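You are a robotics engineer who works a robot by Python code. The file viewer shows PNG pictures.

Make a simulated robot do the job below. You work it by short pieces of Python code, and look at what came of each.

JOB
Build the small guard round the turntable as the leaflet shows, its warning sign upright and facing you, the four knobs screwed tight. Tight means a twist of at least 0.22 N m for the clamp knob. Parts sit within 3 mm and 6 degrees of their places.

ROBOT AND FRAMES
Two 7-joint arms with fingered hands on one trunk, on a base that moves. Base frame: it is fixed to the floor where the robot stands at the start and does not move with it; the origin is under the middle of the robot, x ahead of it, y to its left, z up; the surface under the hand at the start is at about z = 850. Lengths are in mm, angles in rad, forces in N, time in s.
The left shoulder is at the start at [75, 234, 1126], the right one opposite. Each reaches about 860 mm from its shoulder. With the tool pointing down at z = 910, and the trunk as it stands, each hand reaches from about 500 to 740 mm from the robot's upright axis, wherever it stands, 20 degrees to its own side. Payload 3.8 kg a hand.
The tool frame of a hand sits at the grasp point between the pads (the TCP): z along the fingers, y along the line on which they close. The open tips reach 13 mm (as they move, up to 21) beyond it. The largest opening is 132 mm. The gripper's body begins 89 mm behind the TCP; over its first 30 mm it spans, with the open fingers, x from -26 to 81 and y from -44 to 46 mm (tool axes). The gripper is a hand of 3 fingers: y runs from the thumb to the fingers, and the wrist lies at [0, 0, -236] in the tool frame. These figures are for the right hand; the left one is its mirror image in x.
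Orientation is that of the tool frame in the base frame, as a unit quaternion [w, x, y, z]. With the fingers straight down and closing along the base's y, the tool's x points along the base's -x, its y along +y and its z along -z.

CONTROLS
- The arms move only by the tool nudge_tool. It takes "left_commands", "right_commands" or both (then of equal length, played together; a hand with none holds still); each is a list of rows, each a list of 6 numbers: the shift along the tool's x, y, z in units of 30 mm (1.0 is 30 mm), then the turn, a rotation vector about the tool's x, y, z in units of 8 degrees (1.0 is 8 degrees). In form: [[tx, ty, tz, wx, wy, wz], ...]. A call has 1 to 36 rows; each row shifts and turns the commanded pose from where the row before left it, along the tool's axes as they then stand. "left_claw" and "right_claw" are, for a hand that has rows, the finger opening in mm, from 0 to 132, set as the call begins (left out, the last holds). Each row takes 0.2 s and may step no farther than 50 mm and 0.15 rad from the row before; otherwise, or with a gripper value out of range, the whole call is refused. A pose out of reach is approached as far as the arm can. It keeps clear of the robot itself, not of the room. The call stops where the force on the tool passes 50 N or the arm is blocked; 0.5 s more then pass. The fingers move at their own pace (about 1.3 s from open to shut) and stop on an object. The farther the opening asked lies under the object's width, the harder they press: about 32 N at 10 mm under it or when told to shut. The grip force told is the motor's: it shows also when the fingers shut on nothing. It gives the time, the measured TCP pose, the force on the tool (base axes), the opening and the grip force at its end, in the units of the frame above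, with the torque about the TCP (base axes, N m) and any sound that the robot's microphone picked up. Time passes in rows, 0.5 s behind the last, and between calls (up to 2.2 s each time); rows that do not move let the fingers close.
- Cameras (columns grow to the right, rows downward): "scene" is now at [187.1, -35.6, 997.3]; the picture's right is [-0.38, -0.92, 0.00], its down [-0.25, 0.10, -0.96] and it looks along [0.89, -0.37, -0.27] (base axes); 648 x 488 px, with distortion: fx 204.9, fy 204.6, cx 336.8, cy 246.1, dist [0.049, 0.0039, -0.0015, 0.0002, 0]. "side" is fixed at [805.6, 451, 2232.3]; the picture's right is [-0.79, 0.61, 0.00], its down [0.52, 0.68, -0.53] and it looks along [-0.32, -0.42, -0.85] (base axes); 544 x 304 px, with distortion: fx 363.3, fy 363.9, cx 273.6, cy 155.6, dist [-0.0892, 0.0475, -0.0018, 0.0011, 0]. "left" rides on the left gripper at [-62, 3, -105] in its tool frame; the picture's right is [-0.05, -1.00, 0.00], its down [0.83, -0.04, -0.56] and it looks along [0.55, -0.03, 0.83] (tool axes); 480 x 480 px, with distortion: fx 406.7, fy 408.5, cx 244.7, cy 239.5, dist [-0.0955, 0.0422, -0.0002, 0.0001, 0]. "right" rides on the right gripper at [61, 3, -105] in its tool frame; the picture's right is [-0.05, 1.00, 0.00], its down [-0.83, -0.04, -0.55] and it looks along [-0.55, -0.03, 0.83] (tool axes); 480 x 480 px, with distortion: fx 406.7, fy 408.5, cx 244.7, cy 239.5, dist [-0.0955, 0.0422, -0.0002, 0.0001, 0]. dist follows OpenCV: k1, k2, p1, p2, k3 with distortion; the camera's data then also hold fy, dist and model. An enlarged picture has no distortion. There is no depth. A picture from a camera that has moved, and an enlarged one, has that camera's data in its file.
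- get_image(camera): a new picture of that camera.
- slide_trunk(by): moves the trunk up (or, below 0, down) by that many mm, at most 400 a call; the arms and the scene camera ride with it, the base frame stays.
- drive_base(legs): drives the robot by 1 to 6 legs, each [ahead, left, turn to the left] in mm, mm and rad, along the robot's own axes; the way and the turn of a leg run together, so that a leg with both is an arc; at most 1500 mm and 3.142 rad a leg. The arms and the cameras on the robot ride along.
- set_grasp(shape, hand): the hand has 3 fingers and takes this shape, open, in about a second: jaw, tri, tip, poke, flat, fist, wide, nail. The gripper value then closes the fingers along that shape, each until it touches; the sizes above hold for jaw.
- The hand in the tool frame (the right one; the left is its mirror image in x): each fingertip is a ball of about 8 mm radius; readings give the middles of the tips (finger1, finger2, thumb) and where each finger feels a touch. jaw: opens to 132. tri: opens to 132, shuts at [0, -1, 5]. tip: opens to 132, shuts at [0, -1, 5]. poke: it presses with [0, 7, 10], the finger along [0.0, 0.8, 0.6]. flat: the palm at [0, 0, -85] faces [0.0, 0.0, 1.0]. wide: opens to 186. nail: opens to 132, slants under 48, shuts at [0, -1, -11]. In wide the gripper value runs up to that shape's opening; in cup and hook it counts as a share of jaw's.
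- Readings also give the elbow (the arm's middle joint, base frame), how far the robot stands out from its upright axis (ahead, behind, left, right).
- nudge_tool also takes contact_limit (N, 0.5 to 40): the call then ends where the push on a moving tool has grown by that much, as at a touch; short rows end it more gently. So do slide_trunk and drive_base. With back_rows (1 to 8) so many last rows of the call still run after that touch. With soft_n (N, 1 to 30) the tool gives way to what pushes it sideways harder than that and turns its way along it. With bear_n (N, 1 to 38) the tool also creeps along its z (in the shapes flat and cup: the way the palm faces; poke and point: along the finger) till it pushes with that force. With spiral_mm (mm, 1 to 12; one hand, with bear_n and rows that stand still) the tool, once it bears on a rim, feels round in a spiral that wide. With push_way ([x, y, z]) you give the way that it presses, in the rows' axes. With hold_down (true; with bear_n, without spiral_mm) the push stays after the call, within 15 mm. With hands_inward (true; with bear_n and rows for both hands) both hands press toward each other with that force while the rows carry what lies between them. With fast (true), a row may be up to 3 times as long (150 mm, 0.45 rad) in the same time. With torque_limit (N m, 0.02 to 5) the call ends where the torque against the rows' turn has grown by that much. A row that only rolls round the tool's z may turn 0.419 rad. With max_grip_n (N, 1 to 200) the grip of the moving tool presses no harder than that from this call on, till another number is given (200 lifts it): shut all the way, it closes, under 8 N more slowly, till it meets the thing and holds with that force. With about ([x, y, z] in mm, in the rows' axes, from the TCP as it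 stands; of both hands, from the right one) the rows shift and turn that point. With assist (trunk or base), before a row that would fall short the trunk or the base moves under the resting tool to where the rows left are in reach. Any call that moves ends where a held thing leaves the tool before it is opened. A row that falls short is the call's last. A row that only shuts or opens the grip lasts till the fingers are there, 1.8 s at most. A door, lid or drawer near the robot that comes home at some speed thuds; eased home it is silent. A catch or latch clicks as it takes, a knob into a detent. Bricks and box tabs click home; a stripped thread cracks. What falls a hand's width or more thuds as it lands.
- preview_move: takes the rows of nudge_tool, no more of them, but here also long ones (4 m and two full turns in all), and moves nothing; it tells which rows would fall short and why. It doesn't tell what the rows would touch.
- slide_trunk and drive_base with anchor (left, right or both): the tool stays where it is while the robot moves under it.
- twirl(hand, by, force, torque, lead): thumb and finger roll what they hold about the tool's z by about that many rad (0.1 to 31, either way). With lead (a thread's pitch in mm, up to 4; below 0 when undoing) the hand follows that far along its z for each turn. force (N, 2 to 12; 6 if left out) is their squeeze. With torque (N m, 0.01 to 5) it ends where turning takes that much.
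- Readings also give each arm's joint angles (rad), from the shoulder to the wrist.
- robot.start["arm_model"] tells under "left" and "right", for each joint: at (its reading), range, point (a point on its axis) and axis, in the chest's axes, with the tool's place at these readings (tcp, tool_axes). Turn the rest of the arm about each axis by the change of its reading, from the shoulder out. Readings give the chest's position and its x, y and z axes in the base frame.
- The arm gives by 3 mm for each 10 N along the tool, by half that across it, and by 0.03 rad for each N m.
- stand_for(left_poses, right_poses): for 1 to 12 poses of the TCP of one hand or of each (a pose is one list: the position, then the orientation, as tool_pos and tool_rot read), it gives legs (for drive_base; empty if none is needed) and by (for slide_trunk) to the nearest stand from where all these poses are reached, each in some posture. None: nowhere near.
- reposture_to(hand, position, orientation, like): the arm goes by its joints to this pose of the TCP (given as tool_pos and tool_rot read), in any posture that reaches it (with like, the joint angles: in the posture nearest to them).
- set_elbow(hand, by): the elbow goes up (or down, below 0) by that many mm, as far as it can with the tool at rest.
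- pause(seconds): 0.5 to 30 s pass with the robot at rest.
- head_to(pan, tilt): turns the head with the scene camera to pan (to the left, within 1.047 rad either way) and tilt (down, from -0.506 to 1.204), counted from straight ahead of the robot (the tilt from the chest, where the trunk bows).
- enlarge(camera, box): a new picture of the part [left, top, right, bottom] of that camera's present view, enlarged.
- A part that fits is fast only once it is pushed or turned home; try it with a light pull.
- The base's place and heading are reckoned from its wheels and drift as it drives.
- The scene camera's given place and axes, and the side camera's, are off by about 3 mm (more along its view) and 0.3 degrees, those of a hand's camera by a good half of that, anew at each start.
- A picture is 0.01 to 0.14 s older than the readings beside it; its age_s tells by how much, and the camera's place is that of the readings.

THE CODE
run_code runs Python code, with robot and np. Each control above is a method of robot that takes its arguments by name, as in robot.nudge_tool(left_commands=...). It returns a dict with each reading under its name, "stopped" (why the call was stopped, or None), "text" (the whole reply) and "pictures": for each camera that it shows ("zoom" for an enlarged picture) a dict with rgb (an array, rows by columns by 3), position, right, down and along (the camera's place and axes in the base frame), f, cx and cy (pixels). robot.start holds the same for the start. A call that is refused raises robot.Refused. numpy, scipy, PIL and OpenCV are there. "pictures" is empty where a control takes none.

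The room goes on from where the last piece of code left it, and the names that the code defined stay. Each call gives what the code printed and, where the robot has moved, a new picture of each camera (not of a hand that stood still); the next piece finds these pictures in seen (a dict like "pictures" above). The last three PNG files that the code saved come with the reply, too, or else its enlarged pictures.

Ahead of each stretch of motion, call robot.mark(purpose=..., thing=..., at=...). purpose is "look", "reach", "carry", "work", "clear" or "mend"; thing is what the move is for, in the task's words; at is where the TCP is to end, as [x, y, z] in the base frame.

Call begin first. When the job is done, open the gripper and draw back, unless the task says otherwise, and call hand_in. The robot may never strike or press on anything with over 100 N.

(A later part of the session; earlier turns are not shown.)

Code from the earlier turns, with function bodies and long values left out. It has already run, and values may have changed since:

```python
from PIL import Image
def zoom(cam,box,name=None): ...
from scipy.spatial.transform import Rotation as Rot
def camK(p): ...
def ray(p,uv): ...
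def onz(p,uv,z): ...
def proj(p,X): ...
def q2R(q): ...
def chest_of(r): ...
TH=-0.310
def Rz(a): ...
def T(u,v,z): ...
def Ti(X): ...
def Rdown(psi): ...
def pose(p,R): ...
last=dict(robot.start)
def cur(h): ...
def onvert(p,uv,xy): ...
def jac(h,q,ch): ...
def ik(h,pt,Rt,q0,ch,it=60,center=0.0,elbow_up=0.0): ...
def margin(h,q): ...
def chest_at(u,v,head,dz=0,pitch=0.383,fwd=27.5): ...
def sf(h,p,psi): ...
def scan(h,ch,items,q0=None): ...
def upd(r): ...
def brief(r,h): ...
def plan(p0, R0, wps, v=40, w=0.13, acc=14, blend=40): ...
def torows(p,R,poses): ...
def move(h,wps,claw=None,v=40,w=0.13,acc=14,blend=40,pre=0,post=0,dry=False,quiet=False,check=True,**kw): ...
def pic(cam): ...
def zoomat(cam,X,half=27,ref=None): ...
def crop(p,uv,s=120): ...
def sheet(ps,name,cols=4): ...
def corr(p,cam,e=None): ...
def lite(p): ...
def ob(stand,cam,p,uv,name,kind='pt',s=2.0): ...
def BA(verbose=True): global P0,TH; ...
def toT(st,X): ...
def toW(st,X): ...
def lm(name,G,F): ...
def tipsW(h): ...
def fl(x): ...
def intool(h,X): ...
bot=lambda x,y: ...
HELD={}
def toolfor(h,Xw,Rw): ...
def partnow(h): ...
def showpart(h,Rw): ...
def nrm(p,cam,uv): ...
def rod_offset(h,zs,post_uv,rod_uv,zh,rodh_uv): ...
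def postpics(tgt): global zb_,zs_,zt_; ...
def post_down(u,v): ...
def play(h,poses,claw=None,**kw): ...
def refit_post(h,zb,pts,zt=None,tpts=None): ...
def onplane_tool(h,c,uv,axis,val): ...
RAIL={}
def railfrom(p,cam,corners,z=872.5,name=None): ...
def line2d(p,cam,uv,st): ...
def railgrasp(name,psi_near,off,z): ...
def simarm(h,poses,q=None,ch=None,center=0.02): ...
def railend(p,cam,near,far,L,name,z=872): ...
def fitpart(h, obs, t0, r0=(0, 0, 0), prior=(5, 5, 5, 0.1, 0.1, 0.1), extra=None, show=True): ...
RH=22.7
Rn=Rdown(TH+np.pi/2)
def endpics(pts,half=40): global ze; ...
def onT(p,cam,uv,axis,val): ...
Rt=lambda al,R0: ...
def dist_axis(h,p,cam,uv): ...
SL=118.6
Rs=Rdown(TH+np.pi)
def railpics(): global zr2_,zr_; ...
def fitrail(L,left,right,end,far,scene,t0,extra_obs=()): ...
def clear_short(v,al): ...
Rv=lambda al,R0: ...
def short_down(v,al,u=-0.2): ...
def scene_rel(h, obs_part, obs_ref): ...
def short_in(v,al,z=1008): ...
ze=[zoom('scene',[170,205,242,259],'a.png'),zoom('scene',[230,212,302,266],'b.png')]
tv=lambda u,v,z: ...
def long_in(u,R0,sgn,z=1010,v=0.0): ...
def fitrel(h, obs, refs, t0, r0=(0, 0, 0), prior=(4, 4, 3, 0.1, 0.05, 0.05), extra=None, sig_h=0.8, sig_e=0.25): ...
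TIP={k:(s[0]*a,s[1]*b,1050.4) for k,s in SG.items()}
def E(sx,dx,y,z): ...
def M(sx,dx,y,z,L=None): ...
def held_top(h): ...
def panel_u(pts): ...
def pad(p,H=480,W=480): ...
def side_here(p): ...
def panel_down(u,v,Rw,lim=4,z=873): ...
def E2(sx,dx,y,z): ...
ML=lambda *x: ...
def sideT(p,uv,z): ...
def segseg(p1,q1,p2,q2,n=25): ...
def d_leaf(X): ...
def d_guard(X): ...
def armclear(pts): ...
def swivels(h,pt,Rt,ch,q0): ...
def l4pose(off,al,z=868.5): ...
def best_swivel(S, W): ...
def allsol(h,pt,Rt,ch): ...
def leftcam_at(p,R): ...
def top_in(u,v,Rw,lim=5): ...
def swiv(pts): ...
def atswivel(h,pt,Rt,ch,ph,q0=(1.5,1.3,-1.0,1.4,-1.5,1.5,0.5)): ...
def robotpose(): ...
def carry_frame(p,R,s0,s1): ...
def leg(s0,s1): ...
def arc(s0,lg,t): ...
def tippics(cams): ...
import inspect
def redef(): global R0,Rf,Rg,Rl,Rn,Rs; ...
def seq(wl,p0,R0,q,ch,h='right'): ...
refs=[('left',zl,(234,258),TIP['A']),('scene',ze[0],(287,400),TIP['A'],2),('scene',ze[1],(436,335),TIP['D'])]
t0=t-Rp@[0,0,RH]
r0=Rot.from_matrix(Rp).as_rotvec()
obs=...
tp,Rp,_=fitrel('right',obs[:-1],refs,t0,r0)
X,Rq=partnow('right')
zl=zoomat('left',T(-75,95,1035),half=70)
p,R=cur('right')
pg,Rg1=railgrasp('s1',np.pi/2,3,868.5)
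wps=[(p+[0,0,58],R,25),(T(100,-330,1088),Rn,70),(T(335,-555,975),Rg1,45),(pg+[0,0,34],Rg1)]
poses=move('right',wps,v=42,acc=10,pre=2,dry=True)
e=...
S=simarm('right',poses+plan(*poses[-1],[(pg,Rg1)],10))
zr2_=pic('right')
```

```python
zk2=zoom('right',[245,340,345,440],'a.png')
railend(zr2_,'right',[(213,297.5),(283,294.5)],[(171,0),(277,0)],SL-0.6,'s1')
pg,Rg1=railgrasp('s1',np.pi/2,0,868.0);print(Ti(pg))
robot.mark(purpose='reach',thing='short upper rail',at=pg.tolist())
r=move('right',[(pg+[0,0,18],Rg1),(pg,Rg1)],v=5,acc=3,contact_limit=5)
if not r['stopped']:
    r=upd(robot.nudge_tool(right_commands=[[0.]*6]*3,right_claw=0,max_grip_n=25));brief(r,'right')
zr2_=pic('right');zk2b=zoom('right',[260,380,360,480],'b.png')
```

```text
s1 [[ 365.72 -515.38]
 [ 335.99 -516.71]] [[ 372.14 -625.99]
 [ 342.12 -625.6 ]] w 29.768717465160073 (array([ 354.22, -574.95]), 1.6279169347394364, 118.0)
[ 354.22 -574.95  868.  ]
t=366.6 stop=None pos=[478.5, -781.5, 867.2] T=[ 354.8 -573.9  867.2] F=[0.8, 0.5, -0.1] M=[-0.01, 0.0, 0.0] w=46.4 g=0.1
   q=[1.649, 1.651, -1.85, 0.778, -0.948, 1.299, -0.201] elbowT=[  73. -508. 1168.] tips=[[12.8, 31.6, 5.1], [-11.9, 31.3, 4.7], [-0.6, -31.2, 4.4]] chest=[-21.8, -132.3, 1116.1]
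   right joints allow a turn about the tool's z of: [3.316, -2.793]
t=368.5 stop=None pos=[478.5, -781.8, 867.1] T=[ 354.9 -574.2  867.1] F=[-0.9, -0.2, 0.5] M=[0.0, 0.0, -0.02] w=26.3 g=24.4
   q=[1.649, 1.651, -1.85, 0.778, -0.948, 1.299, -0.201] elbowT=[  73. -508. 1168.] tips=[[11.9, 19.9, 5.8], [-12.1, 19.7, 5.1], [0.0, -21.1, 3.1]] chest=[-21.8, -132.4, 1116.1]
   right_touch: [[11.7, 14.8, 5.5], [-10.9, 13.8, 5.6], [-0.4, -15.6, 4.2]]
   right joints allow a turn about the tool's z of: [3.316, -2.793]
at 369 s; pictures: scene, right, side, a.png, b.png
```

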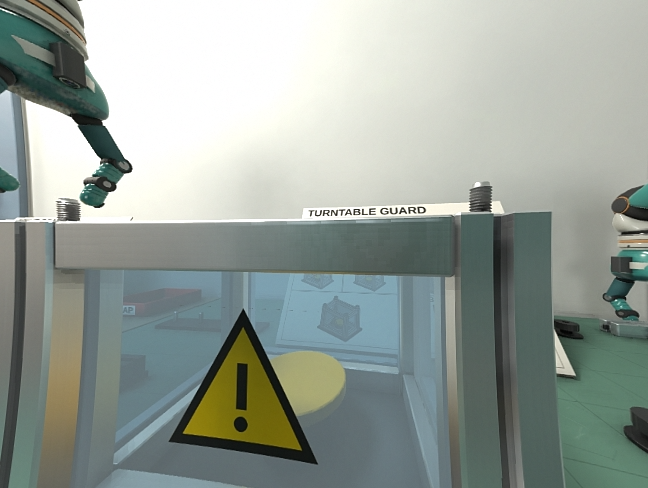

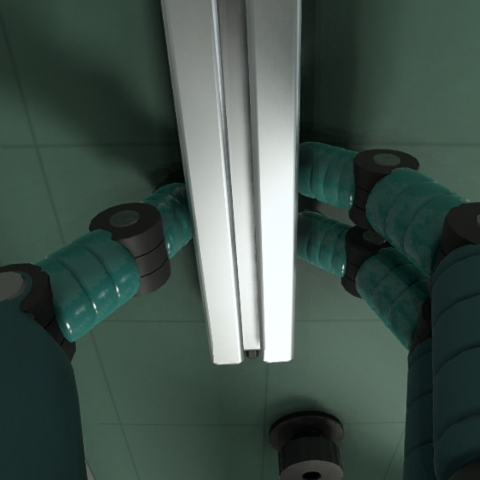

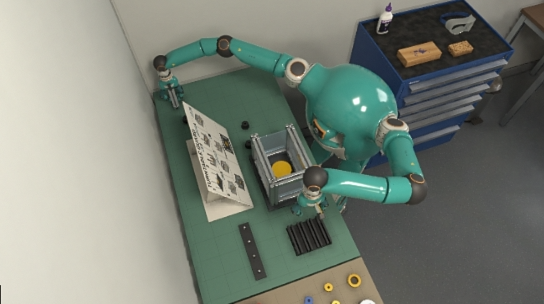

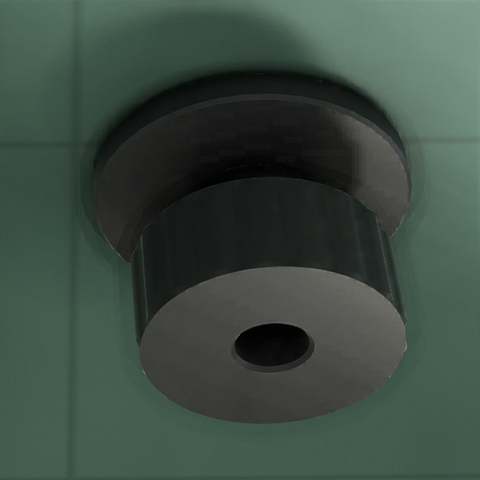

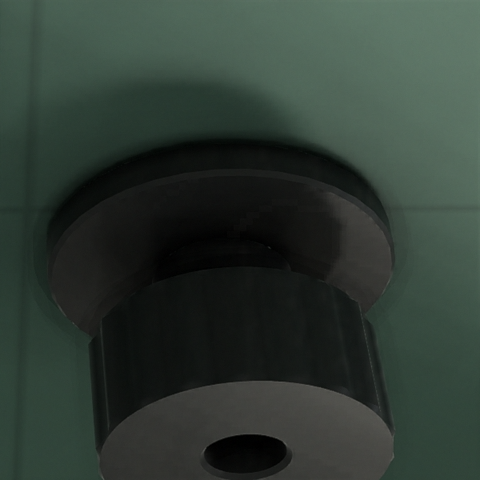

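```python
print('k2',onT(zk2,'right',(273,347),2,874).round(1),onT(zk2b,'right',(246,457),2,874).round(1))
railend(zr2_,'right',[(212.5,364.5),(293,361)],[(160,0),(302,0)],SL-0.6,'s1')
p,R=cur('right');c,d,L=RAIL['s1'];HELD['right']=(R.T@(T(*c,850)-p),R.T@Rdown(TH+d));print(HELD['right'][0],Rot.from_matrix(HELD['right'][1]).as_rotvec())
pf,Rf_=toolfor('right',T(0,-109.8,1047),Rs)
wps=[(p+[0,0,70],R,35),(T(90,-310,1095),Rdown(TH+2.75),70),(T(0,-125,1095),Rf_,40),(pf+[0,0,20],Rf_,12),(pf,Rf_)]
poses=move('right',wps,v=38,acc=9,dry=True)
t,Rp=HELD['right']
for (pp,RR),(q,e,pts) in zip(poses,simarm('right',poses)):
    X=pp+RR@t;D=(RR@Rp)[:,0];print(Ti(X+65*D).round(0),Ti(X-65*D).round(0),round(e,1),armclear(pts),q.round(2))
```

```text
k2 [ 321.7 -433.3  874. ] [ 322.4 -432.4  874. ]
s1 [[ 366.97 -513.77]
 [ 337.31 -515.72]] [[ 373.33 -630.51]
 [ 342.83 -630.45]] w 29.732282733325484 (array([ 355.16, -573.67]), 1.6220606288055908, 118.0)
[-0.58 -0.4  17.1 ] [ 0. -0. -0.]
23 rows every row is in reach
[ 358. -639.  859.] [ 352. -509.  859.] 0.0 {'leaf': 195, 'guard': 154, 'wall': 67} [ 1.66  1.66 -1.83  0.78 -0.97  1.32 -0.19]
[ 358. -639.  876.] [ 352. -509.  876.] 0.0 {'leaf': 198, 'guard': 154, 'wall': 67} [ 1.7   1.68 -1.82  0.78 -1.01  1.36 -0.18]
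[ 358. -637.  901.] [ 350. -507.  901.] 0.0 {'leaf': 201, 'guard': 154, 'wall': 69} [ 1.76  1.7  -1.79  0.79 -1.06  1.42 -0.17]
[ 350. -626.  925.] [ 336. -497.  925.] 0.0 {'leaf': 205, 'guard': 154, 'wall': 80} [ 1.84  1.77 -1.77  0.92 -1.15  1.47 -0.13]
[ 333. -603.  941.] [ 308. -475.  941.] 0.0 {'leaf': 187, 'guard': 154, 'wall': 90} [ 1.91  1.87 -1.73  1.14 -1.23  1.49 -0.09]
[ 316. -578.  955.] [ 278. -453.  955.] 0.0 {'leaf': 171, 'guard': 154, 'wall': 75} [ 1.94  1.95 -1.69  1.33 -1.27  1.53 -0.06]
[ 298. -551.  969.] [ 247. -432.  969.] 0.0 {'leaf': 160, 'guard': 154, 'wall': 65} [ 1.97  2.01 -1.64  1.49 -1.3   1.58 -0.04]
[ 280. -525.  983.] [ 218. -411.  983.] 0.0 {'leaf': 156, 'guard': 154, 'wall': 58} [ 1.99  2.06 -1.58  1.63 -1.3   1.62 -0.04]
[ 262. -498.  997.] [ 188. -391.  997.] 0.0 {'leaf': 158, 'guard': 154, 'wall': 53} [ 2.01  2.09 -1.53  1.75 -1.29  1.67 -0.03]
[ 243. -470. 1011.] [ 159. -371. 1012.] 0.0 {'leaf': 167, 'guard': 154, 'wall': 51} [ 2.03  2.11 -1.48  1.86 -1.26  1.71 -0.02]
[ 224. -442. 1026.] [ 130. -352. 1026.] 0.0 {'leaf': 182, 'guard': 155, 'wall': 50} [ 2.06  2.12 -1.42  1.96 -1.22  1.75 -0.02]
[ 205. -413. 1040.] [ 102. -333. 1040.] 0.0 {'leaf': 201, 'guard': 155, 'wall': 51} [ 2.08  2.11 -1.36  2.04 -1.17  1.79 -0.  ]
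[ 185. -384. 1054.] [  75. -315. 1054.] 0.0 {'leaf': 224, 'guard': 155, 'wall': 54} [ 2.11  2.09 -1.3   2.11 -1.11  1.83  0.02]
[ 165. -353. 1065.] [  49. -294. 1066.] 0.0 {'leaf': 247, 'guard': 155, 'wall': 61} [ 2.14  2.04 -1.24  2.18 -1.04  1.85  0.06]
[ 147. -320. 1073.] [  27. -272. 1073.] 0.0 {'leaf': 267, 'guard': 155, 'wall': 73} [ 2.16  1.98 -1.19  2.23 -0.98  1.85  0.11]
[ 131. -285. 1077.] [   7. -246. 1077.] 0.0 {'leaf': 283, 'guard': 155, 'wall': 91} [ 2.18  1.89 -1.16  2.26 -0.94  1.84  0.18]
[ 116. -248. 1078.] [ -11. -218. 1078.] 0.0 {'leaf': 282, 'guard': 156, 'wall': 115} [ 2.2   1.77 -1.14  2.29 -0.91  1.81  0.25]
[ 101. -211. 1078.] [ -28. -190. 1078.] 0.0 {'leaf': 270, 'guard': 156, 'wall': 146} [ 2.23  1.65 -1.13  2.3  -0.89  1.78  0.32]
[  85. -174. 1078.] [ -44. -162. 1078.] 0.0 {'leaf': 251, 'guard': 156, 'wall': 182} [ 2.25  1.52 -1.13  2.29 -0.89  1.75  0.37]
[  70. -138. 1078.] [ -60. -135. 1078.] 0.0 {'leaf': 231, 'guard': 156, 'wall': 219} [ 2.28  1.39 -1.13  2.27 -0.89  1.72  0.41]
[  65. -115. 1070.] [ -65. -115. 1070.] 0.0 {'leaf': 219, 'guard': 156, 'wall': 243} [ 2.28  1.31 -1.15  2.26 -0.93  1.69  0.43]
[  65. -110. 1056.] [ -65. -110. 1056.] 0.0 {'leaf': 212, 'guard': 156, 'wall': 248} [ 2.26  1.3  -1.17  2.28 -0.96  1.66  0.45]
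[  65. -110. 1047.] [ -65. -110. 1047.] 0.0 {'leaf': 210, 'guard': 156, 'wall': 248} [ 2.24  1.3  -1.18  2.3  -0.98  1.64  0.45]
at 369 s; pictures: scene, side
```

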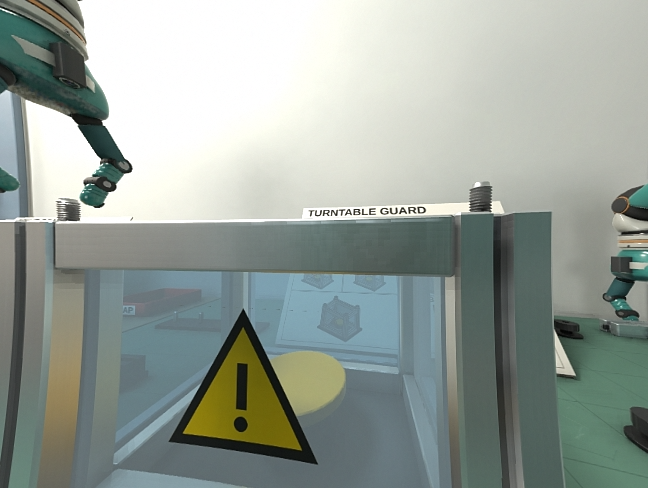

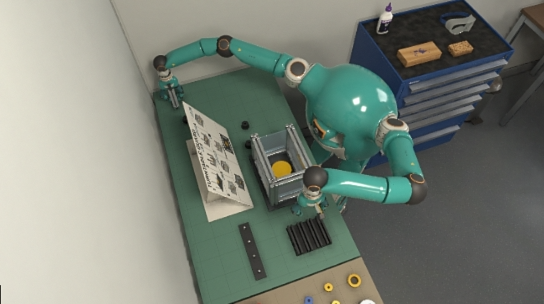

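```python
robot.mark(purpose='carry',thing='short upper rail',at=toolfor('right',T(0,-109.8,1011.6),Rs)[0].tolist())
r=move('right',wps,v=36,acc=8)
showpart('right',Rs)
endpics([T(66,-110,1055),T(-66,-110,1058)],half=36)
zr2_=pic('right');zb=zoom('right',[190,310,330,450],'c.png')
```

```text
t=373.7 stop=None pos=[282.6, -231.7, 1065.3] T=[  -2.6 -112.5 1065.3] F=[0.4, 0.0, -0.8] M=[0.0, 0.01, -0.03] w=25.9 g=25.0
   q=[2.4, 1.333, -1.361, 2.309, -0.951, 1.56, 0.4] elbowT=[  92. -395. 1290.] tips=[[11.9, 19.9, 5.8], [-12.0, 19.5, 5.1], [0.0, -21.1, 3.1]] chest=[-21.7, -132.3, 1115.7]
   right_touch: [[12.1, 13.9, 5.1], [-10.8, 13.8, 5.6], [0.4, -16.1, 2.6]]
   right joints allow a turn about the tool's z of: [2.793, -3.665]
part T [  -3.1  -112.14 1048.2 ] rot err mrad (table axes) [ 0.7 -2.6  2.7]
at 374 s; pictures: scene, right, side, a.png, b.png, c.png
```

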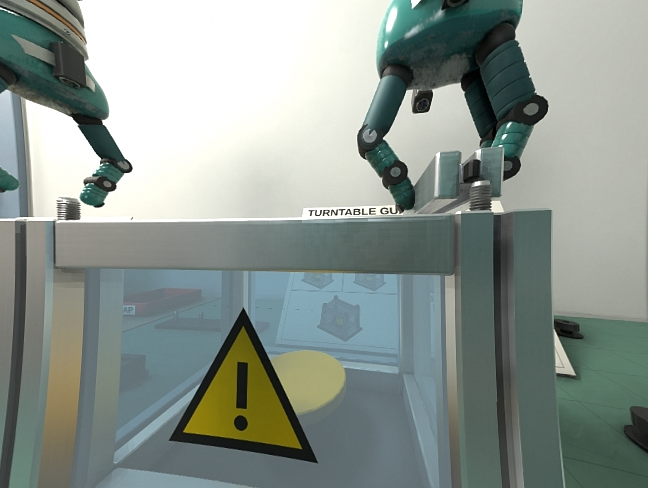

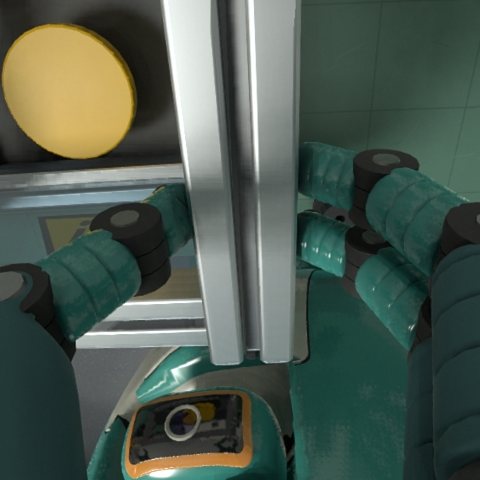

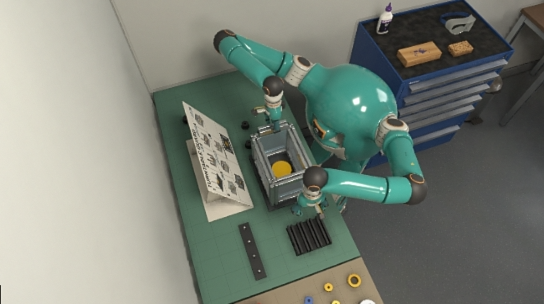

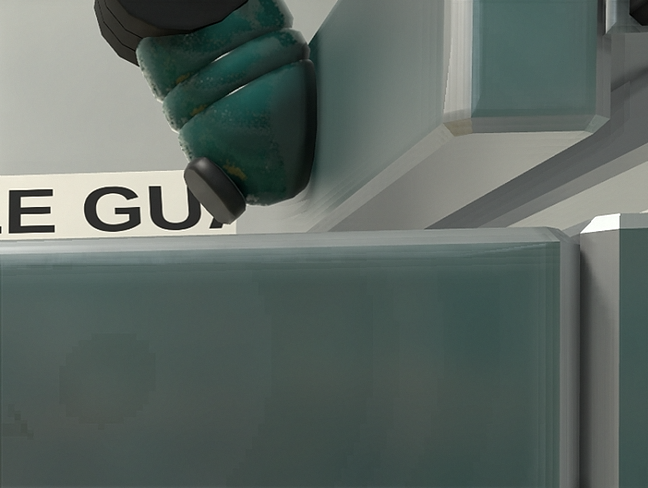

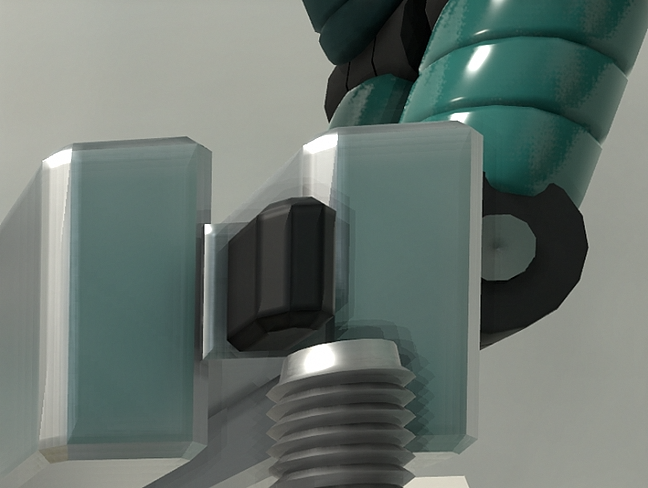

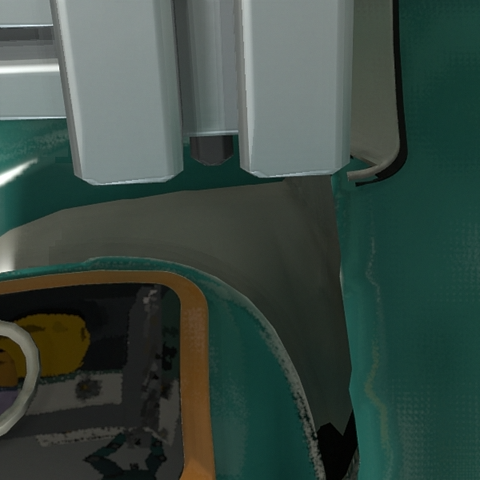

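```python
HS=SL/2;RH_=24.0
obs=[('right',zb,(77,185),(-HS,-15,0)),('right',zb,(350,175),(-HS,15,0)),('right',zr2_,(160,0),(0,-15,1.5),0),('right',zr2_,(302,0),(0,15,1.5),0),
('scene',ze[1],(73,150),(-HS,-13.5,1.5)),('scene',ze[1],(70,443),(-HS,-13.5,RH-1.5)),('scene',ze[1],(470,137),(-HS,13.5,1.5)),('scene',ze[1],(467,436),(-HS,13.5,RH-1.5))]
refs=[('scene',ze[1],(343,349),TIP['D'])]
t,Rp=HELD['right'];t0=t-Rp@[0,0,RH];r0=Rot.from_matrix(Rp).as_rotvec()
tp,Rp,_=fitrel('right',obs,refs,t0,r0,prior=(1.0,1.0,1.5,0.05,0.02,0.01))
HELD['right']=(tp+Rp@[0,0,RH],Rp);showpart('right',Rs)
print('near rail edges',[onT(zr2_,'right',uv,2,1035.0).round(1) for uv in [(90,349),(200,345),(100,309),(195,305)]],onT(zb,'right',(30,119),2,1035).round(1))
print('rail end',[onT(zb,'right',uv,2,1048.2+RH).round(1) for uv in [(77,185),(350,175)]])
```

```text
t [-0.46 -1.53 -5.63] rot(mrad) [21.75 18.8   1.8 ] extra [] res [[0.0, 0.2], [0.0, -0.1], [-0.1], [0.0], [-0.3, 1.1], [-0.6, -0.7], [0.7, 0.4], [0.2, -0.8], ('ref', [-0.1, -0.1])] {'right': array([-0.5,  0.5,  1.2]), 'scene': array([ 1. , -0.2,  0. ])}
part T [  -2.57 -110.51 1048.23] rot err mrad (table axes) [ 18.5 -23.4  -0.2]
near rail edges [array([ -88.7,  -32.4, 1035. ]), array([ -87.7,  -86.1, 1035. ]), array([ -63. ,  -44.1, 1035. ]), array([ -62.4,  -86.8, 1035. ])] [ -88.   -84.8 1035. ]
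rail end [array([ -58.8,  -96.8, 1070.9]), array([ -58.6, -126. , 1070.9])]
at 374 s; pictures: none, as the robot has not moved
```

```python
print([onT(zr2_,'right',uv,2,1070.2).round(1) for uv in [(212.5,364.5),(293,361)]])
print([onT(zb,'right',uv,2,1070.2).round(1) for uv in [(77,185),(350,175)]])
im=Image.fromarray(zr2_['rgb']).crop((190,310,330,450)).resize((840,840),Image.BICUBIC);im.save('a.png')
c=corr(zr2_,'right');print([proj(c,onz(corr(zb,'right'),uv,1070.2))[0].round(1) for uv in [(77,185),(350,175)]])
zs_=zoom('side',[235,105,315,150],'b.png')
print(Ti(cur('right')[0]),Ti(c['position']),Ti(corr(zb,'right')['position']))
```

```text
[array([ -59.3,  -97. , 1070.2]), array([ -58.8, -126. , 1070.2])]
[array([ -59.7,  -96.7, 1070.2]), array([ -59.5, -126.1, 1070.2])]
[array([211.6, 365.2]), array([293.3, 362.2])]
[  -2.61 -112.48 1065.3 ] [  57.27 -114.58 1166.6 ] [  57.27 -114.58 1166.6 ]
at 374 s; pictures: a.png, b.png
```

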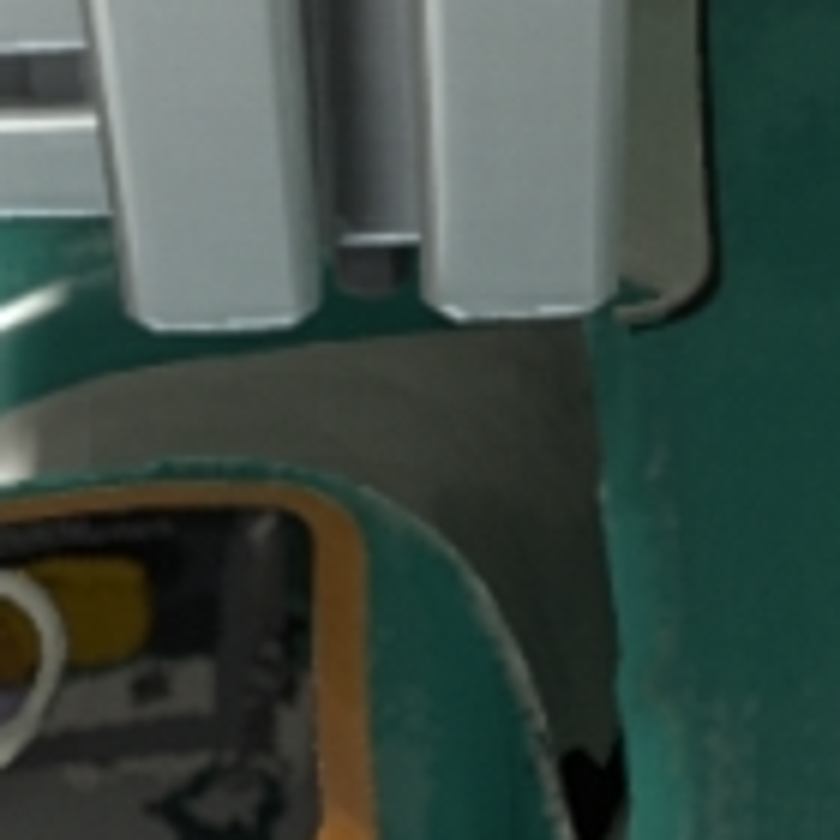

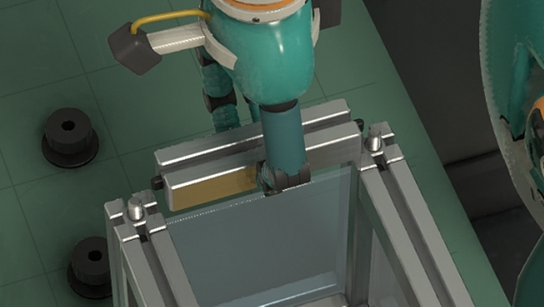

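```python
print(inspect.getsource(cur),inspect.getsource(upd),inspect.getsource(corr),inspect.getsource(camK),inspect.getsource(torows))
print(last.keys())
pp_=last['pictures'];print(pp_.keys())
def camR(p): return np.array([p['right'],p['down'],p['along']]).T
s=robot.start
for k in s:
    if 'tool' in k: print(k,s[k])
print(s['pictures'].keys() if 'pictures' in s else None)
print({k:v for k,v in zr2_.items() if k!='rgb'})
print({k:v for k,v in pp_['right'].items() if k!='rgb'} if 'right' in pp_ else None)
```

```text
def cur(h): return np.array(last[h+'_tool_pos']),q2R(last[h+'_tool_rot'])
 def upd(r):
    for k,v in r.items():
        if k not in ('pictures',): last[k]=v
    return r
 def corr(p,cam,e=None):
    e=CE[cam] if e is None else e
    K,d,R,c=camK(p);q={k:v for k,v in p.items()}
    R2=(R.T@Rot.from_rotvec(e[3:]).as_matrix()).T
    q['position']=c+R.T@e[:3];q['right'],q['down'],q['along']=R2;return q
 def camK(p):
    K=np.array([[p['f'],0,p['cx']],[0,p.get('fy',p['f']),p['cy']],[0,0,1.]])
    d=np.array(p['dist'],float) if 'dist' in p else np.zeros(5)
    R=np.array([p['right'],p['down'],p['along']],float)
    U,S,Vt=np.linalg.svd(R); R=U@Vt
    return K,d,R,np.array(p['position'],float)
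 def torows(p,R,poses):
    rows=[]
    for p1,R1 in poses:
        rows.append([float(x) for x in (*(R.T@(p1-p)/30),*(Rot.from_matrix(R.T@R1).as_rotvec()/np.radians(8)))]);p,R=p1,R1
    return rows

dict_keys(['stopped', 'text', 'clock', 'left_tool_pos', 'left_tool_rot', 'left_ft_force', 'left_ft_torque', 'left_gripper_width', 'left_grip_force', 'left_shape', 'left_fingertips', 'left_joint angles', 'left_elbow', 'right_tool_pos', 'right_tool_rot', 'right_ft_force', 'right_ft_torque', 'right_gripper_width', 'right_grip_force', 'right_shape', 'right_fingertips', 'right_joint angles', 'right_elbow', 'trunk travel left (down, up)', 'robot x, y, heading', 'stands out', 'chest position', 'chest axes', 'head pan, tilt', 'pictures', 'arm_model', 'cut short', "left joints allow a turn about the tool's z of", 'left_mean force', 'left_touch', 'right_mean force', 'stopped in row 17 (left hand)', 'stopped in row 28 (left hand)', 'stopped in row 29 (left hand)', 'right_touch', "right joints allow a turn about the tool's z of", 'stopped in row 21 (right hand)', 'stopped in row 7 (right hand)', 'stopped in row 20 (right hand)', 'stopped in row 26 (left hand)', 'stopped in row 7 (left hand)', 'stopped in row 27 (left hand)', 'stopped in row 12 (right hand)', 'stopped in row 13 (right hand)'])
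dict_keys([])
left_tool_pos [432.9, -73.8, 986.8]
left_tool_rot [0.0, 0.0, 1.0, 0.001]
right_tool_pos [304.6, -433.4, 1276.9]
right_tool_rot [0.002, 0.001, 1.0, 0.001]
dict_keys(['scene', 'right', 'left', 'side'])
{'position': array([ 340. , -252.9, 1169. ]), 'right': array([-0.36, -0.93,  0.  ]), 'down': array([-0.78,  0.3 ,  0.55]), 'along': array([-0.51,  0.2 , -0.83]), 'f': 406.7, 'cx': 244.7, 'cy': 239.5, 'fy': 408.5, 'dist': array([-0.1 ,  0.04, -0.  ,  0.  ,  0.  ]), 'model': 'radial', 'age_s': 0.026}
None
at 374 s; pictures: none, as the robot has not moved
```

```python
MOUNT={}
for h in ('left','right'):
    K,d,Rc,c=camK(s['pictures'][h]);Rt_=q2R(s[h+'_tool_rot']);MOUNT[h]=(Rt_.T@(c-np.array(s[h+'_tool_pos'])),Rt_.T@Rc.T);print(MOUNT[h][0])
def toolfrompic(h,p=None):
    p=p or pic(h);K,d,Rc,c=camK(p);Rt_=Rc.T@MOUNT[h][1].T;return c-Rt_@MOUNT[h][0],Rt_
p1,R1=toolfrompic('right');p,R=cur('right')
print(Ti(p1),Ti(p),Rz(-TH)@Rot.from_matrix(R1@R.T).as_rotvec()*1000)
print(pic('right')['right'].tolist())
```

```text
[ -61.3     3.61 -105.69]
[  61.69    4.49 -105.54]
[  -2.86 -110.56 1063.28] [  -2.61 -112.48 1065.3 ] [ 0.78  1.88 -1.14]
[-0.3592, -0.9333, 0.0012]
at 374 s; pictures: none, as the robot has not moved
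```

```python
obs=[('right',zb,(77,185),(-HS,-15,0)),('right',zb,(350,175),(-HS,15,0)),('right',zr2_,(160,0),(0,-15,1.5),0),('right',zr2_,(302,0),(0,15,1.5),0),
('scene',ze[1],(73,150),(-HS,-13.5,0.5)),('scene',ze[1],(70,443),(-HS,-13.5,RH-0.5)),('scene',ze[1],(470,137),(-HS,13.5,0.5)),('scene',ze[1],(467,436),(-HS,13.5,RH-0.5)),
('side',zs_,(165,183),(HS,-15,0)),('side',zs_,(357,122),(-HS,-15,0))]
refs=[('scene',ze[1],(343,349),TIP['D']),('right',zb,(30,119),(-88.7,-85,1035.6),1),('side',zs_,(135,205),TIP['C']),('side',zs_,(373,134),TIP['D'])]
tp,Rp,_=fitrel('right',obs,refs,t0,r0,prior=(3,3,3,0.05,0.015,0.01))
HELD['right']=(tp+Rp@[0,0,RH],Rp);showpart('right',Rs)
tp_b,Rp_b,_=fitrel('right',obs[:-2],refs[:-2],t0,r0,prior=(3,3,3,0.05,0.015,0.01))
print(Ti(p+R@(tp_b+Rp_b@[0,0,RH])))
```

```text
t [ 2.93  2.42 -7.45] rot(mrad) [53.68 -7.25 -0.83] extra [] res [[-0.1, 0.8], [0.6, -0.4], [-0.1], [-0.2], [0.9, -0.4], [-0.0, -0.9], [0.9, -0.1], [-0.1, -0.1], [-0.5, -0.1], [-0.2, 3.3], ('ref', [-2.5, 2.1]), ('ref', [0.6]), ('ref', [0.1, -3.3]), ('ref', [1.0, -1.5])] {'right': array([ 0.3, -3.3,  2.2]), 'scene': array([ 0.6, -2.1,  1.9]), 'side': array([-2.1, -2. ,  0.7])}
part T [   0.23 -113.73 1050.1 ] rot err mrad (table axes) [50.4  2.7  2.4]
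t [ 1.02 -1.19 -5.29] rot(mrad) [20.74  2.8   1.6 ] extra [] res [[-0.1, 0.1], [0.2, -0.2], [0.1], [-0.1], [0.0, 0.4], [-0.2, 0.0], [0.3, -0.3], [-0.1, -0.1], ('ref', [-0.0, 0.0]), ('ref', [-0.1])] {'right': array([-0.3,  0.1,  0.8]), 'scene': array([-0.5,  0.6, -0.3])}
[  -1.45 -110.88 1047.89]
at 374 s; pictures: none, as the robot has not moved
```

```python
HELD['right']=(tp_b+Rp_b@[0,0,RH],Rp_b);showpart('right',Rs)
r=top_in(0.0,-109.8,Rs,lim=5)
zs_=zoom('side',[235,105,315,150],'b.png');zb=zoom('right',[170,310,340,480],'c.png')
```

```text
part T [  -1.45 -110.88 1047.89] rot err mrad (table axes) [17.4 -7.4 -0. ]
t=376.7 stop=stopped in row 13 (right hand): the force on the tool changed by as much as was asked; the commanded pose now lies on the row's line, as far along as the tool got pos=[285.8, -229.3, 1029.4] T=[  -0.3 -109.2 1029.4] F=[0.5, 0.0, 0.8] M=[0.03, -0.01, 0.03] w=26.5 g=25.1
   q=[2.325, 1.311, -1.391, 2.354, -1.037, 1.51, 0.429] elbowT=[ 102. -389. 1275.] tips=[[11.9, 19.9, 5.8], [-12.2, 20.0, 5.4], [0.0, -21.1, 3.1]] chest=[-21.7, -132.3, 1115.7]
   right_touch: [[12.0, 14.4, 4.4], [-11.2, 13.9, 6.1], [0.2, -16.5, 3.4]]
   right joints allow a turn about the tool's z of: [2.793, -3.665]
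   stopped in row 13 (right hand): the force on the tool changed by as much as was asked; the commanded pose now lies on the row's line, as far along as the tool got
part T [   0.72 -107.91 1011.96] rot err mrad (table axes) [ 0.1 -0.  -0.1]
at 377 s; pictures: scene, right, side, b.png, c.png
```

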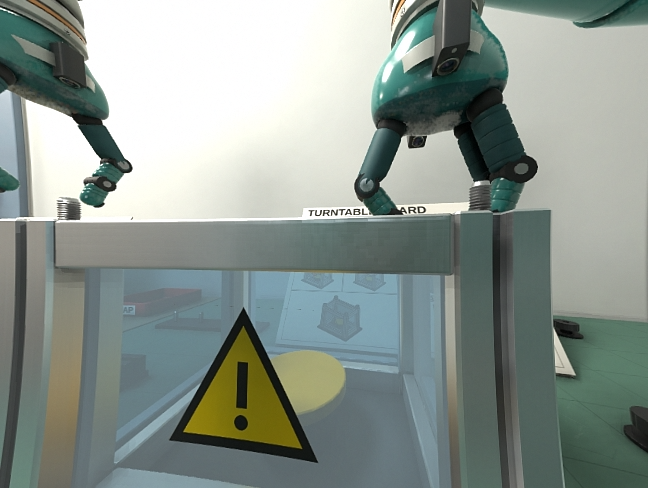

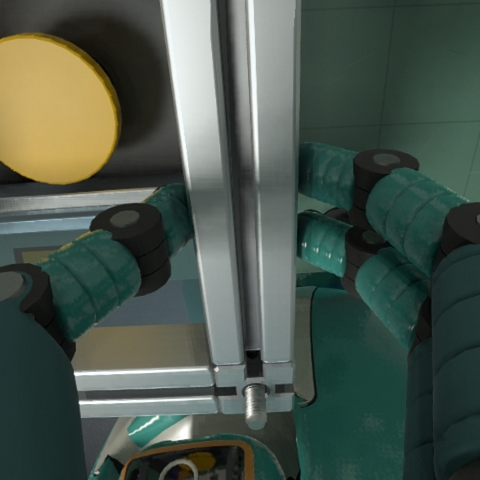

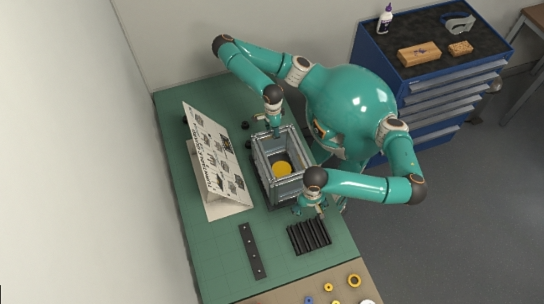

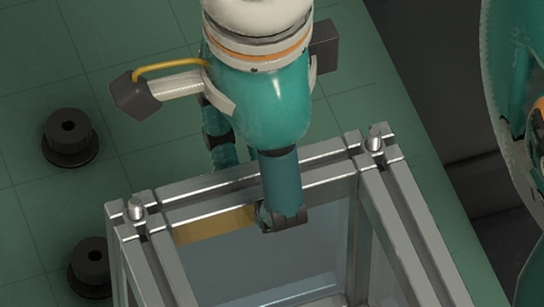

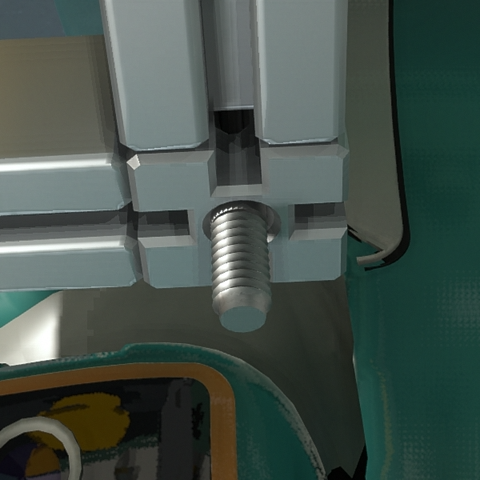

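```python
K2=np.array([322.0,-433.0])
def zat(p,cam,uv,C,rad):
    # height where the ray meets a cylinder of radius rad about the upright axis through C
    c,v=ray(corr(p,cam),uv);c=Ti(c);v=Rz(-TH)@v;d=c[:2]-C;a=v[:2]@v[:2];b=d@v[:2];t=(-b-np.sqrt(max(b*b-a*(d@d-rad*rad),0)))/a;return (c+v*t).round(1)
print('top',[onT(zk2,'right',uv,2,874).round(1) for uv in [(140,355),(406,335),(270,266),(280,423)]])
C=np.array([321.7,-433.3])
print('head bottom',zat(zk2,'right',(265,177),C,15.8),'flange top',zat(zk2,'right',(255,94),C,20),'flange bottom',zat(zk2,'right',(255,72),C,20))
p,R=cur('right')
wps=[(p+[0,0,58],R,25),(T(130,-340,1080),Rdown(TH+2.2),70),(T(*K2,975),Rn)]
poses=move('right',wps,v=42,acc=10,pre=2,dry=True)
for (pp,RR),(q,e,pts) in zip(poses,simarm('right',poses)): print(Ti(pp).round(0),round(e,1),armclear(pts),q.round(2))
```

```text
top [array([ 337., -432.,  874.]), array([ 306.5, -435.5,  874. ]), array([ 323.1, -448.5,  874. ]), array([ 319.7, -417.9,  874. ])]
head bottom [ 322.3 -449.1  862.6] flange top [ 322.8 -453.3  854.1] flange bottom [ 322.4 -453.3  850.8]
20 rows every row is in reach
[  -0. -109. 1039.] 0.0 {'leaf': 222, 'guard': 157, 'wall': 248} [ 2.34  1.31 -1.38  2.33 -1.01  1.53  0.42]
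[  -0. -109. 1058.] 0.0 {'leaf': 229, 'guard': 157, 'wall': 247} [ 2.37  1.31 -1.35  2.3  -0.96  1.57  0.41]
[   2. -114. 1081.] 0.0 {'leaf': 238, 'guard': 157, 'wall': 240} [ 2.4   1.33 -1.33  2.26 -0.92  1.62  0.4 ]
[  16. -139. 1086.] 0.0 {'leaf': 249, 'guard': 157, 'wall': 210} [ 2.4   1.43 -1.33  2.27 -0.91  1.66  0.42]
[  34. -169. 1085.] 0.0 {'leaf': 264, 'guard': 157, 'wall': 175} [ 2.38  1.55 -1.34  2.28 -0.92  1.69  0.44]
[  51. -200. 1084.] 0.0 {'leaf': 270, 'guard': 157, 'wall': 144} [ 2.36  1.66 -1.35  2.28 -0.94  1.73  0.46]
[  68. -231. 1083.] 0.0 {'leaf': 272, 'guard': 157, 'wall': 117} [ 2.34  1.77 -1.36  2.27 -0.96  1.77  0.46]
[  86. -262. 1083.] 0.0 {'leaf': 262, 'guard': 156, 'wall': 95} [ 2.31  1.87 -1.36  2.24 -1.    1.8   0.46]
[ 103. -293. 1081.] 0.0 {'leaf': 249, 'guard': 156, 'wall': 78} [ 2.28  1.95 -1.37  2.19 -1.04  1.83  0.45]
[ 124. -320. 1077.] 0.0 {'leaf': 231, 'guard': 156, 'wall': 67} [ 2.24  2.01 -1.38  2.14 -1.09  1.84  0.44]
[ 149. -344. 1068.] 0.0 {'leaf': 208, 'guard': 155, 'wall': 62} [ 2.19  2.04 -1.4   2.06 -1.15  1.82  0.43]
[ 178. -363. 1054.] 0.0 {'leaf': 181, 'guard': 155, 'wall': 62} [ 2.14  2.04 -1.44  1.97 -1.2   1.78  0.43]
[ 211. -379. 1036.] 0.0 {'leaf': 152, 'guard': 154, 'wall': 67} [ 2.08  2.01 -1.48  1.86 -1.25  1.72  0.42]
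[ 244. -395. 1018.] 0.0 {'leaf': 128, 'guard': 154, 'wall': 74} [ 2.03  1.97 -1.52  1.73 -1.28  1.66  0.43]
[ 275. -410. 1001.] 0.0 {'leaf': 111, 'guard': 154, 'wall': 84} [ 1.99  1.91 -1.55  1.59 -1.29  1.61  0.43]
[ 299. -422.  988.] 0.0 {'leaf': 104, 'guard': 154, 'wall': 94} [ 1.95  1.86 -1.57  1.48 -1.29  1.58  0.43]
[ 314. -429.  979.] 0.0 {'leaf': 103, 'guard': 154, 'wall': 101} [ 1.93  1.83 -1.58  1.4  -1.29  1.56  0.42]
[ 322. -433.  975.] 0.0 {'leaf': 103, 'guard': 154, 'wall': 101} [ 1.91  1.81 -1.58  1.35 -1.29  1.55  0.42]
at 377 s; pictures: scene, side
```

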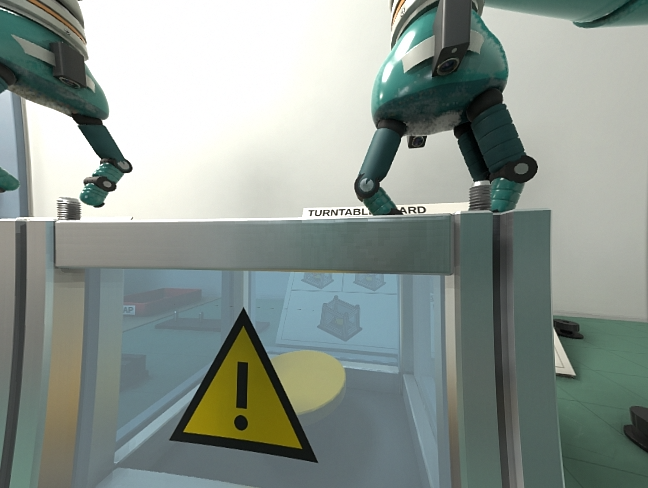

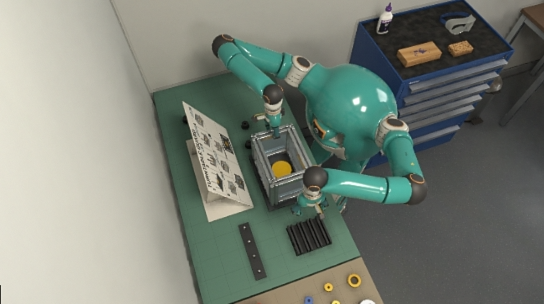

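```python
KN={'k1':np.array([67.6,-304.8]),'k2':K2,'k3':np.array([82.4,-196.6]),'k4':np.array([-122.,-186.])}
def Rp_(psi): return Rdown(TH+psi)
def onrod(k,psi=np.pi,d=2.3): 
    a,b,_=TIP[k];return [('to '+k,[(T(a,b,1150),Rp_(psi)),(T(a,b,1072),Rp_(psi))]),('turn',[(T(a,b,1071),Rp_(psi-d/2)),(T(a,b,1070),Rp_(psi-d))])]
def pick(k,psi=np.pi): return [('pick '+k,[(T(*KN[k],1100),Rp_(psi)),(T(*KN[k],873),Rp_(psi))]),('up',[(T(*KN[k],1100),Rp_(psi))])]
wl=[('k2',[(p+[0,0,58],R,25),(T(130,-340,1080),Rs,70),(T(*K2,975),Rs),(T(*K2,873),Rs)]),('up',[(T(130,-340,1120),Rs)])]+onrod('B')+pick('k1')+onrod('A')+pick('k3')+onrod('C')+pick('k4')+onrod('D')
_=seq(wl,p,R,np.array(last['right_joint angles']),chest_of(last))
print(last['stands out'],last['trunk travel left (down, up)'])
```

```text
k2 19 err 0.0 {'leaf': 67, 'guard': 153, 'wall': 62} elbow [  49. -526. 1190.] [ 1.7   1.76 -1.64  1.4  -1.25  1.27 -1.15]
up 11 err 0.0 {'leaf': 59, 'guard': 153, 'wall': 63} elbow [ -19. -565. 1228.] [ 2.07  2.   -1.11  2.01 -1.04  1.97 -0.49]
to B 16 err 0.0 {'leaf': 204, 'guard': 132, 'wall': 75} elbow [  96. -185. 1265.] [ 2.32  0.67 -1.38  1.41 -1.16  1.68  0.16]
turn 20 err 0.0 {'leaf': 213, 'guard': 132, 'wall': 318} elbow [  70. -189. 1312.] [ 2.51  0.68 -1.69  1.41 -0.95  1.49  2.36]
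pick k1 26 err 0.0 {'leaf': 170, 'guard': 145, 'wall': 52} elbow [ -20. -551. 1255.] [ 0.76  2.1  -0.63  2.51 -1.43  1.05 -0.23]
up 8 err 0.0 {'leaf': 176, 'guard': 149, 'wall': 84} elbow [-102. -550. 1312.] [ 1.11  2.35 -0.31  2.21 -0.75  1.58 -0.54]
to A 15 err 211.0 {'leaf': 247, 'guard': 157, 'wall': 87} elbow [  69. -370. 1284.] [-0.72  2.57  1.84  1.74 -1.11  1.43  0.68]
turn 20 err 214.3 {'leaf': 241, 'guard': 182, 'wall': 264} elbow [  72. -370. 1278.] [-0.75  2.57  1.84  1.78 -1.17  1.44  2.97]
pick k3 26 err 205.9 {'leaf': 157, 'guard': 48, 'wall': 142} elbow [  60. -467. 1235.] [-0.82  2.26  1.08  2.27 -1.43  1.12  0.03]
up 8 err 0.0 {'leaf': 163, 'guard': 57, 'wall': 143} elbow [  22. -484. 1282.] [-0.33  2.21  1.26  2.01 -0.92  1.69 -0.13]
to C 7 err 0.0 {'leaf': 264, 'guard': 179, 'wall': 159} elbow [  36. -406. 1316.] [-0.37  2.48  1.2   1.94 -0.89  1.48 -0.05]
turn 20 err 0.0 {'leaf': 263, 'guard': 176, 'wall': 228} elbow [   8. -398. 1348.] [-0.13  2.55  0.9   1.95 -0.76  1.36  2.14]
pick k4 26 err 121.1 {'leaf': 174, 'guard': 17, 'wall': 156} elbow [ 104. -377. 1193.] [-1.15  2.57  1.57  2.51 -1.42  1.29  0.62]
up 8 err 115.1 {'leaf': 233, 'guard': 49, 'wall': 156} elbow [ -15. -465. 1335.] [ 0.01  2.34  1.43  2.42 -0.47  1.49  0.41]
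to D 7 err 0.0 {'leaf': 347, 'guard': 174, 'wall': 176} elbow [   1. -395. 1355.] [-0.15  2.55  1.3   2.27 -0.67  1.34  0.32]
turn 20 err 0.0 {'leaf': 348, 'guard': 176, 'wall': 237} elbow [  -9. -396. 1362.] [-0.08  2.57  1.23  2.28 -0.64  1.3   2.59]
[564.0, 280.0, 487.0, 504.0] [-413.0, 68.0]
at 377 s; pictures: none, as the robot has not moved
```

```python
p,R=cur('right')
robot.mark(purpose='reach',thing='clamp knob',at=T(*K2,873).tolist())
wps=[(p+[0,0,58],R,25),(T(130,-345,1080),Rs,70),(T(*K2,960),Rs)]
r=move('right',wps,claw=46,v=42,acc=10,pre=2)
r=upd(robot.set_grasp(shape='tip',hand='right'));brief(r,'right');print(r['text'][:1500])
```

```text
t=381.7 stop=None pos=[491.7, -641.4, 955.0] T=[ 323.7 -436.7  955. ] F=[0.4, -0.6, 0.5] M=[0.03, -0.02, -0.02] w=46.2 g=0.1
   q=[1.969, 1.803, -1.707, 1.351, -1.264, 1.487, -1.168] elbowT=[  41. -527. 1210.] tips=[[12.7, 30.5, 4.8], [-11.0, 31.1, 5.0], [0.1, -31.9, 4.0]] chest=[-21.5, -132.4, 1115.7]
   right joints allow a turn about the tool's z of: [4.189, -1.745]
t=382.6 stop=None pos=[492.2, -640.3, 956.8] T=[ 323.8 -435.5  956.8] F=[0.4, -0.4, 0.7] M=[-0.02, -0.02, 0.02] w=131.8 g=0.0
   q=[1.969, 1.806, -1.705, 1.356, -1.265, 1.485, -1.164] elbowT=[  42. -528. 1212.] tips=[[11.0, 72.5, 5.5], [-12.1, 73.0, 5.6], [0.7, -74.8, 4.0]] chest=[-21.7, -132.3, 1115.8]
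clock: 382.6
left_tool_pos: [412.1, 133.6, 1083.8]
left_tool_rot: [-0.002, -0.578, 0.816, 0.001]
left_ft_force: [-0.7, 0.5, 0.0]
left_ft_torque: [-0.03, -0.05, -0.02]
left_gripper_width: 44.4
left_grip_force: 0.0
left_shape: jaw
left_fingertips: [[-12.0, 30.2, 5.4], [11.9, 29.2, 4.8], [-0.9, -31.5, 4.5]]
left_joint angles: [2.292, 1.208, -1.466, 1.635, -1.134, 1.714, 0.445]
left_elbow: [186.8, 320.6, 1266.8]
right_tool_pos: [492.2, -640.3, 956.8]
right_tool_rot: [0.0, 0.988, -0.158, -0.001]
right_ft_force: [0.4, -0.4, 0.7]
right_ft_torque: [-0.02, -0.02, 0.02]
right_gripper_width: 131.8
right_grip_force: 0.0
right_shape: tip
right_fingertips: [[11.0, 72.5, 5.5], [-12.1, 73.0, 5.6], [0.7, -74.8, 4.0]]
right_joint angles: [1.969, 1.806, -1.705, 1.356, -1.265, 1.485, -1.164]
right_elbow: [196.0, -640.1, 1211.7]
trunk travel left (down, up): [-413.0, 68.0]
robot x, y, heading: [-51.3, -139.0, 0.163]
stands out: [564.0, 280.0, 486.0, 665.0]
chest position: [-21.7, -132.3, 1115.8]
chest axes: [[0.9162, 0.1462, -0.3731], [-0.1576, 0.9875, 0.0], [0.3684, 0.0588, 0.9278]]
head pan, tilt: [-0.3, 0.0]
at 383 s; pictures: scene, right, side
```

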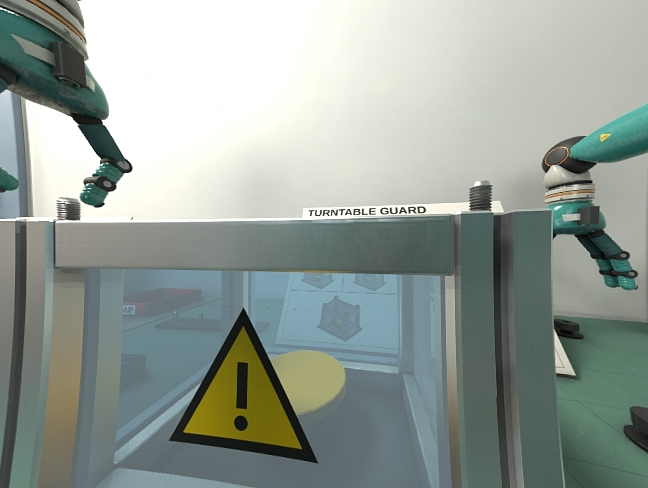

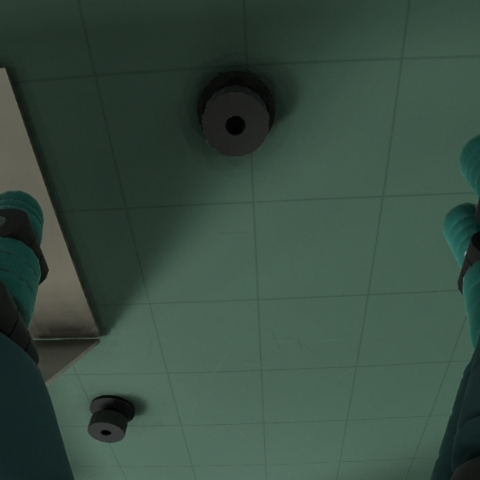

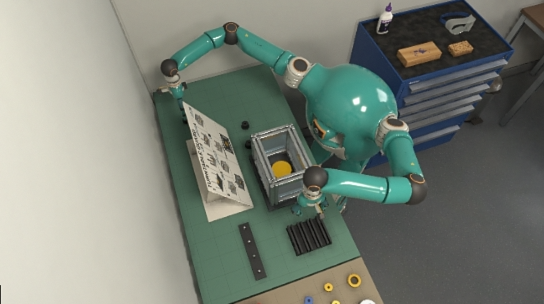

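```python
zk=zoom('right',[185,65,285,165],'a.png');zr2_=pic('right')
X=onT(zr2_,'right',(235,125),2,874);print(X,onT(zr2_,'right',(106,432.5),2,874))
pg=T(X[0],X[1],873.0)-Rs[:,1]*1.2
robot.mark(purpose='reach',thing='clamp knob',at=pg.tolist())
r=move('right',[(pg+[0,0,27],Rs)],claw=44,v=10,acc=5,post=0)
zr2_=pic('right');zk=zoom('right',[170,110,310,250],'b.png')
```

```text
[ 322.55 -430.23  874.  ] [  69.73 -305.18  874.  ]
t=384.5 stop=None pos=[493.3, -633.3, 902.3] T=[ 322.7 -428.5  902.3] F=[0.5, 0.3, 0.0] M=[0.01, 0.02, 0.01] w=45.9 g=5.1
   q=[1.857, 1.775, -1.738, 1.396, -1.246, 1.328, -1.14] elbowT=[  48. -526. 1199.] tips=[[12.0, 28.0, 5.3], [-12.0, 28.0, 4.9], [0.4, -33.7, 3.8]] chest=[-21.7, -132.3, 1115.8]
   right joints allow a turn about the tool's z of: [4.014, -1.745]
at 385 s; pictures: scene, right, side, a.png, b.png
```

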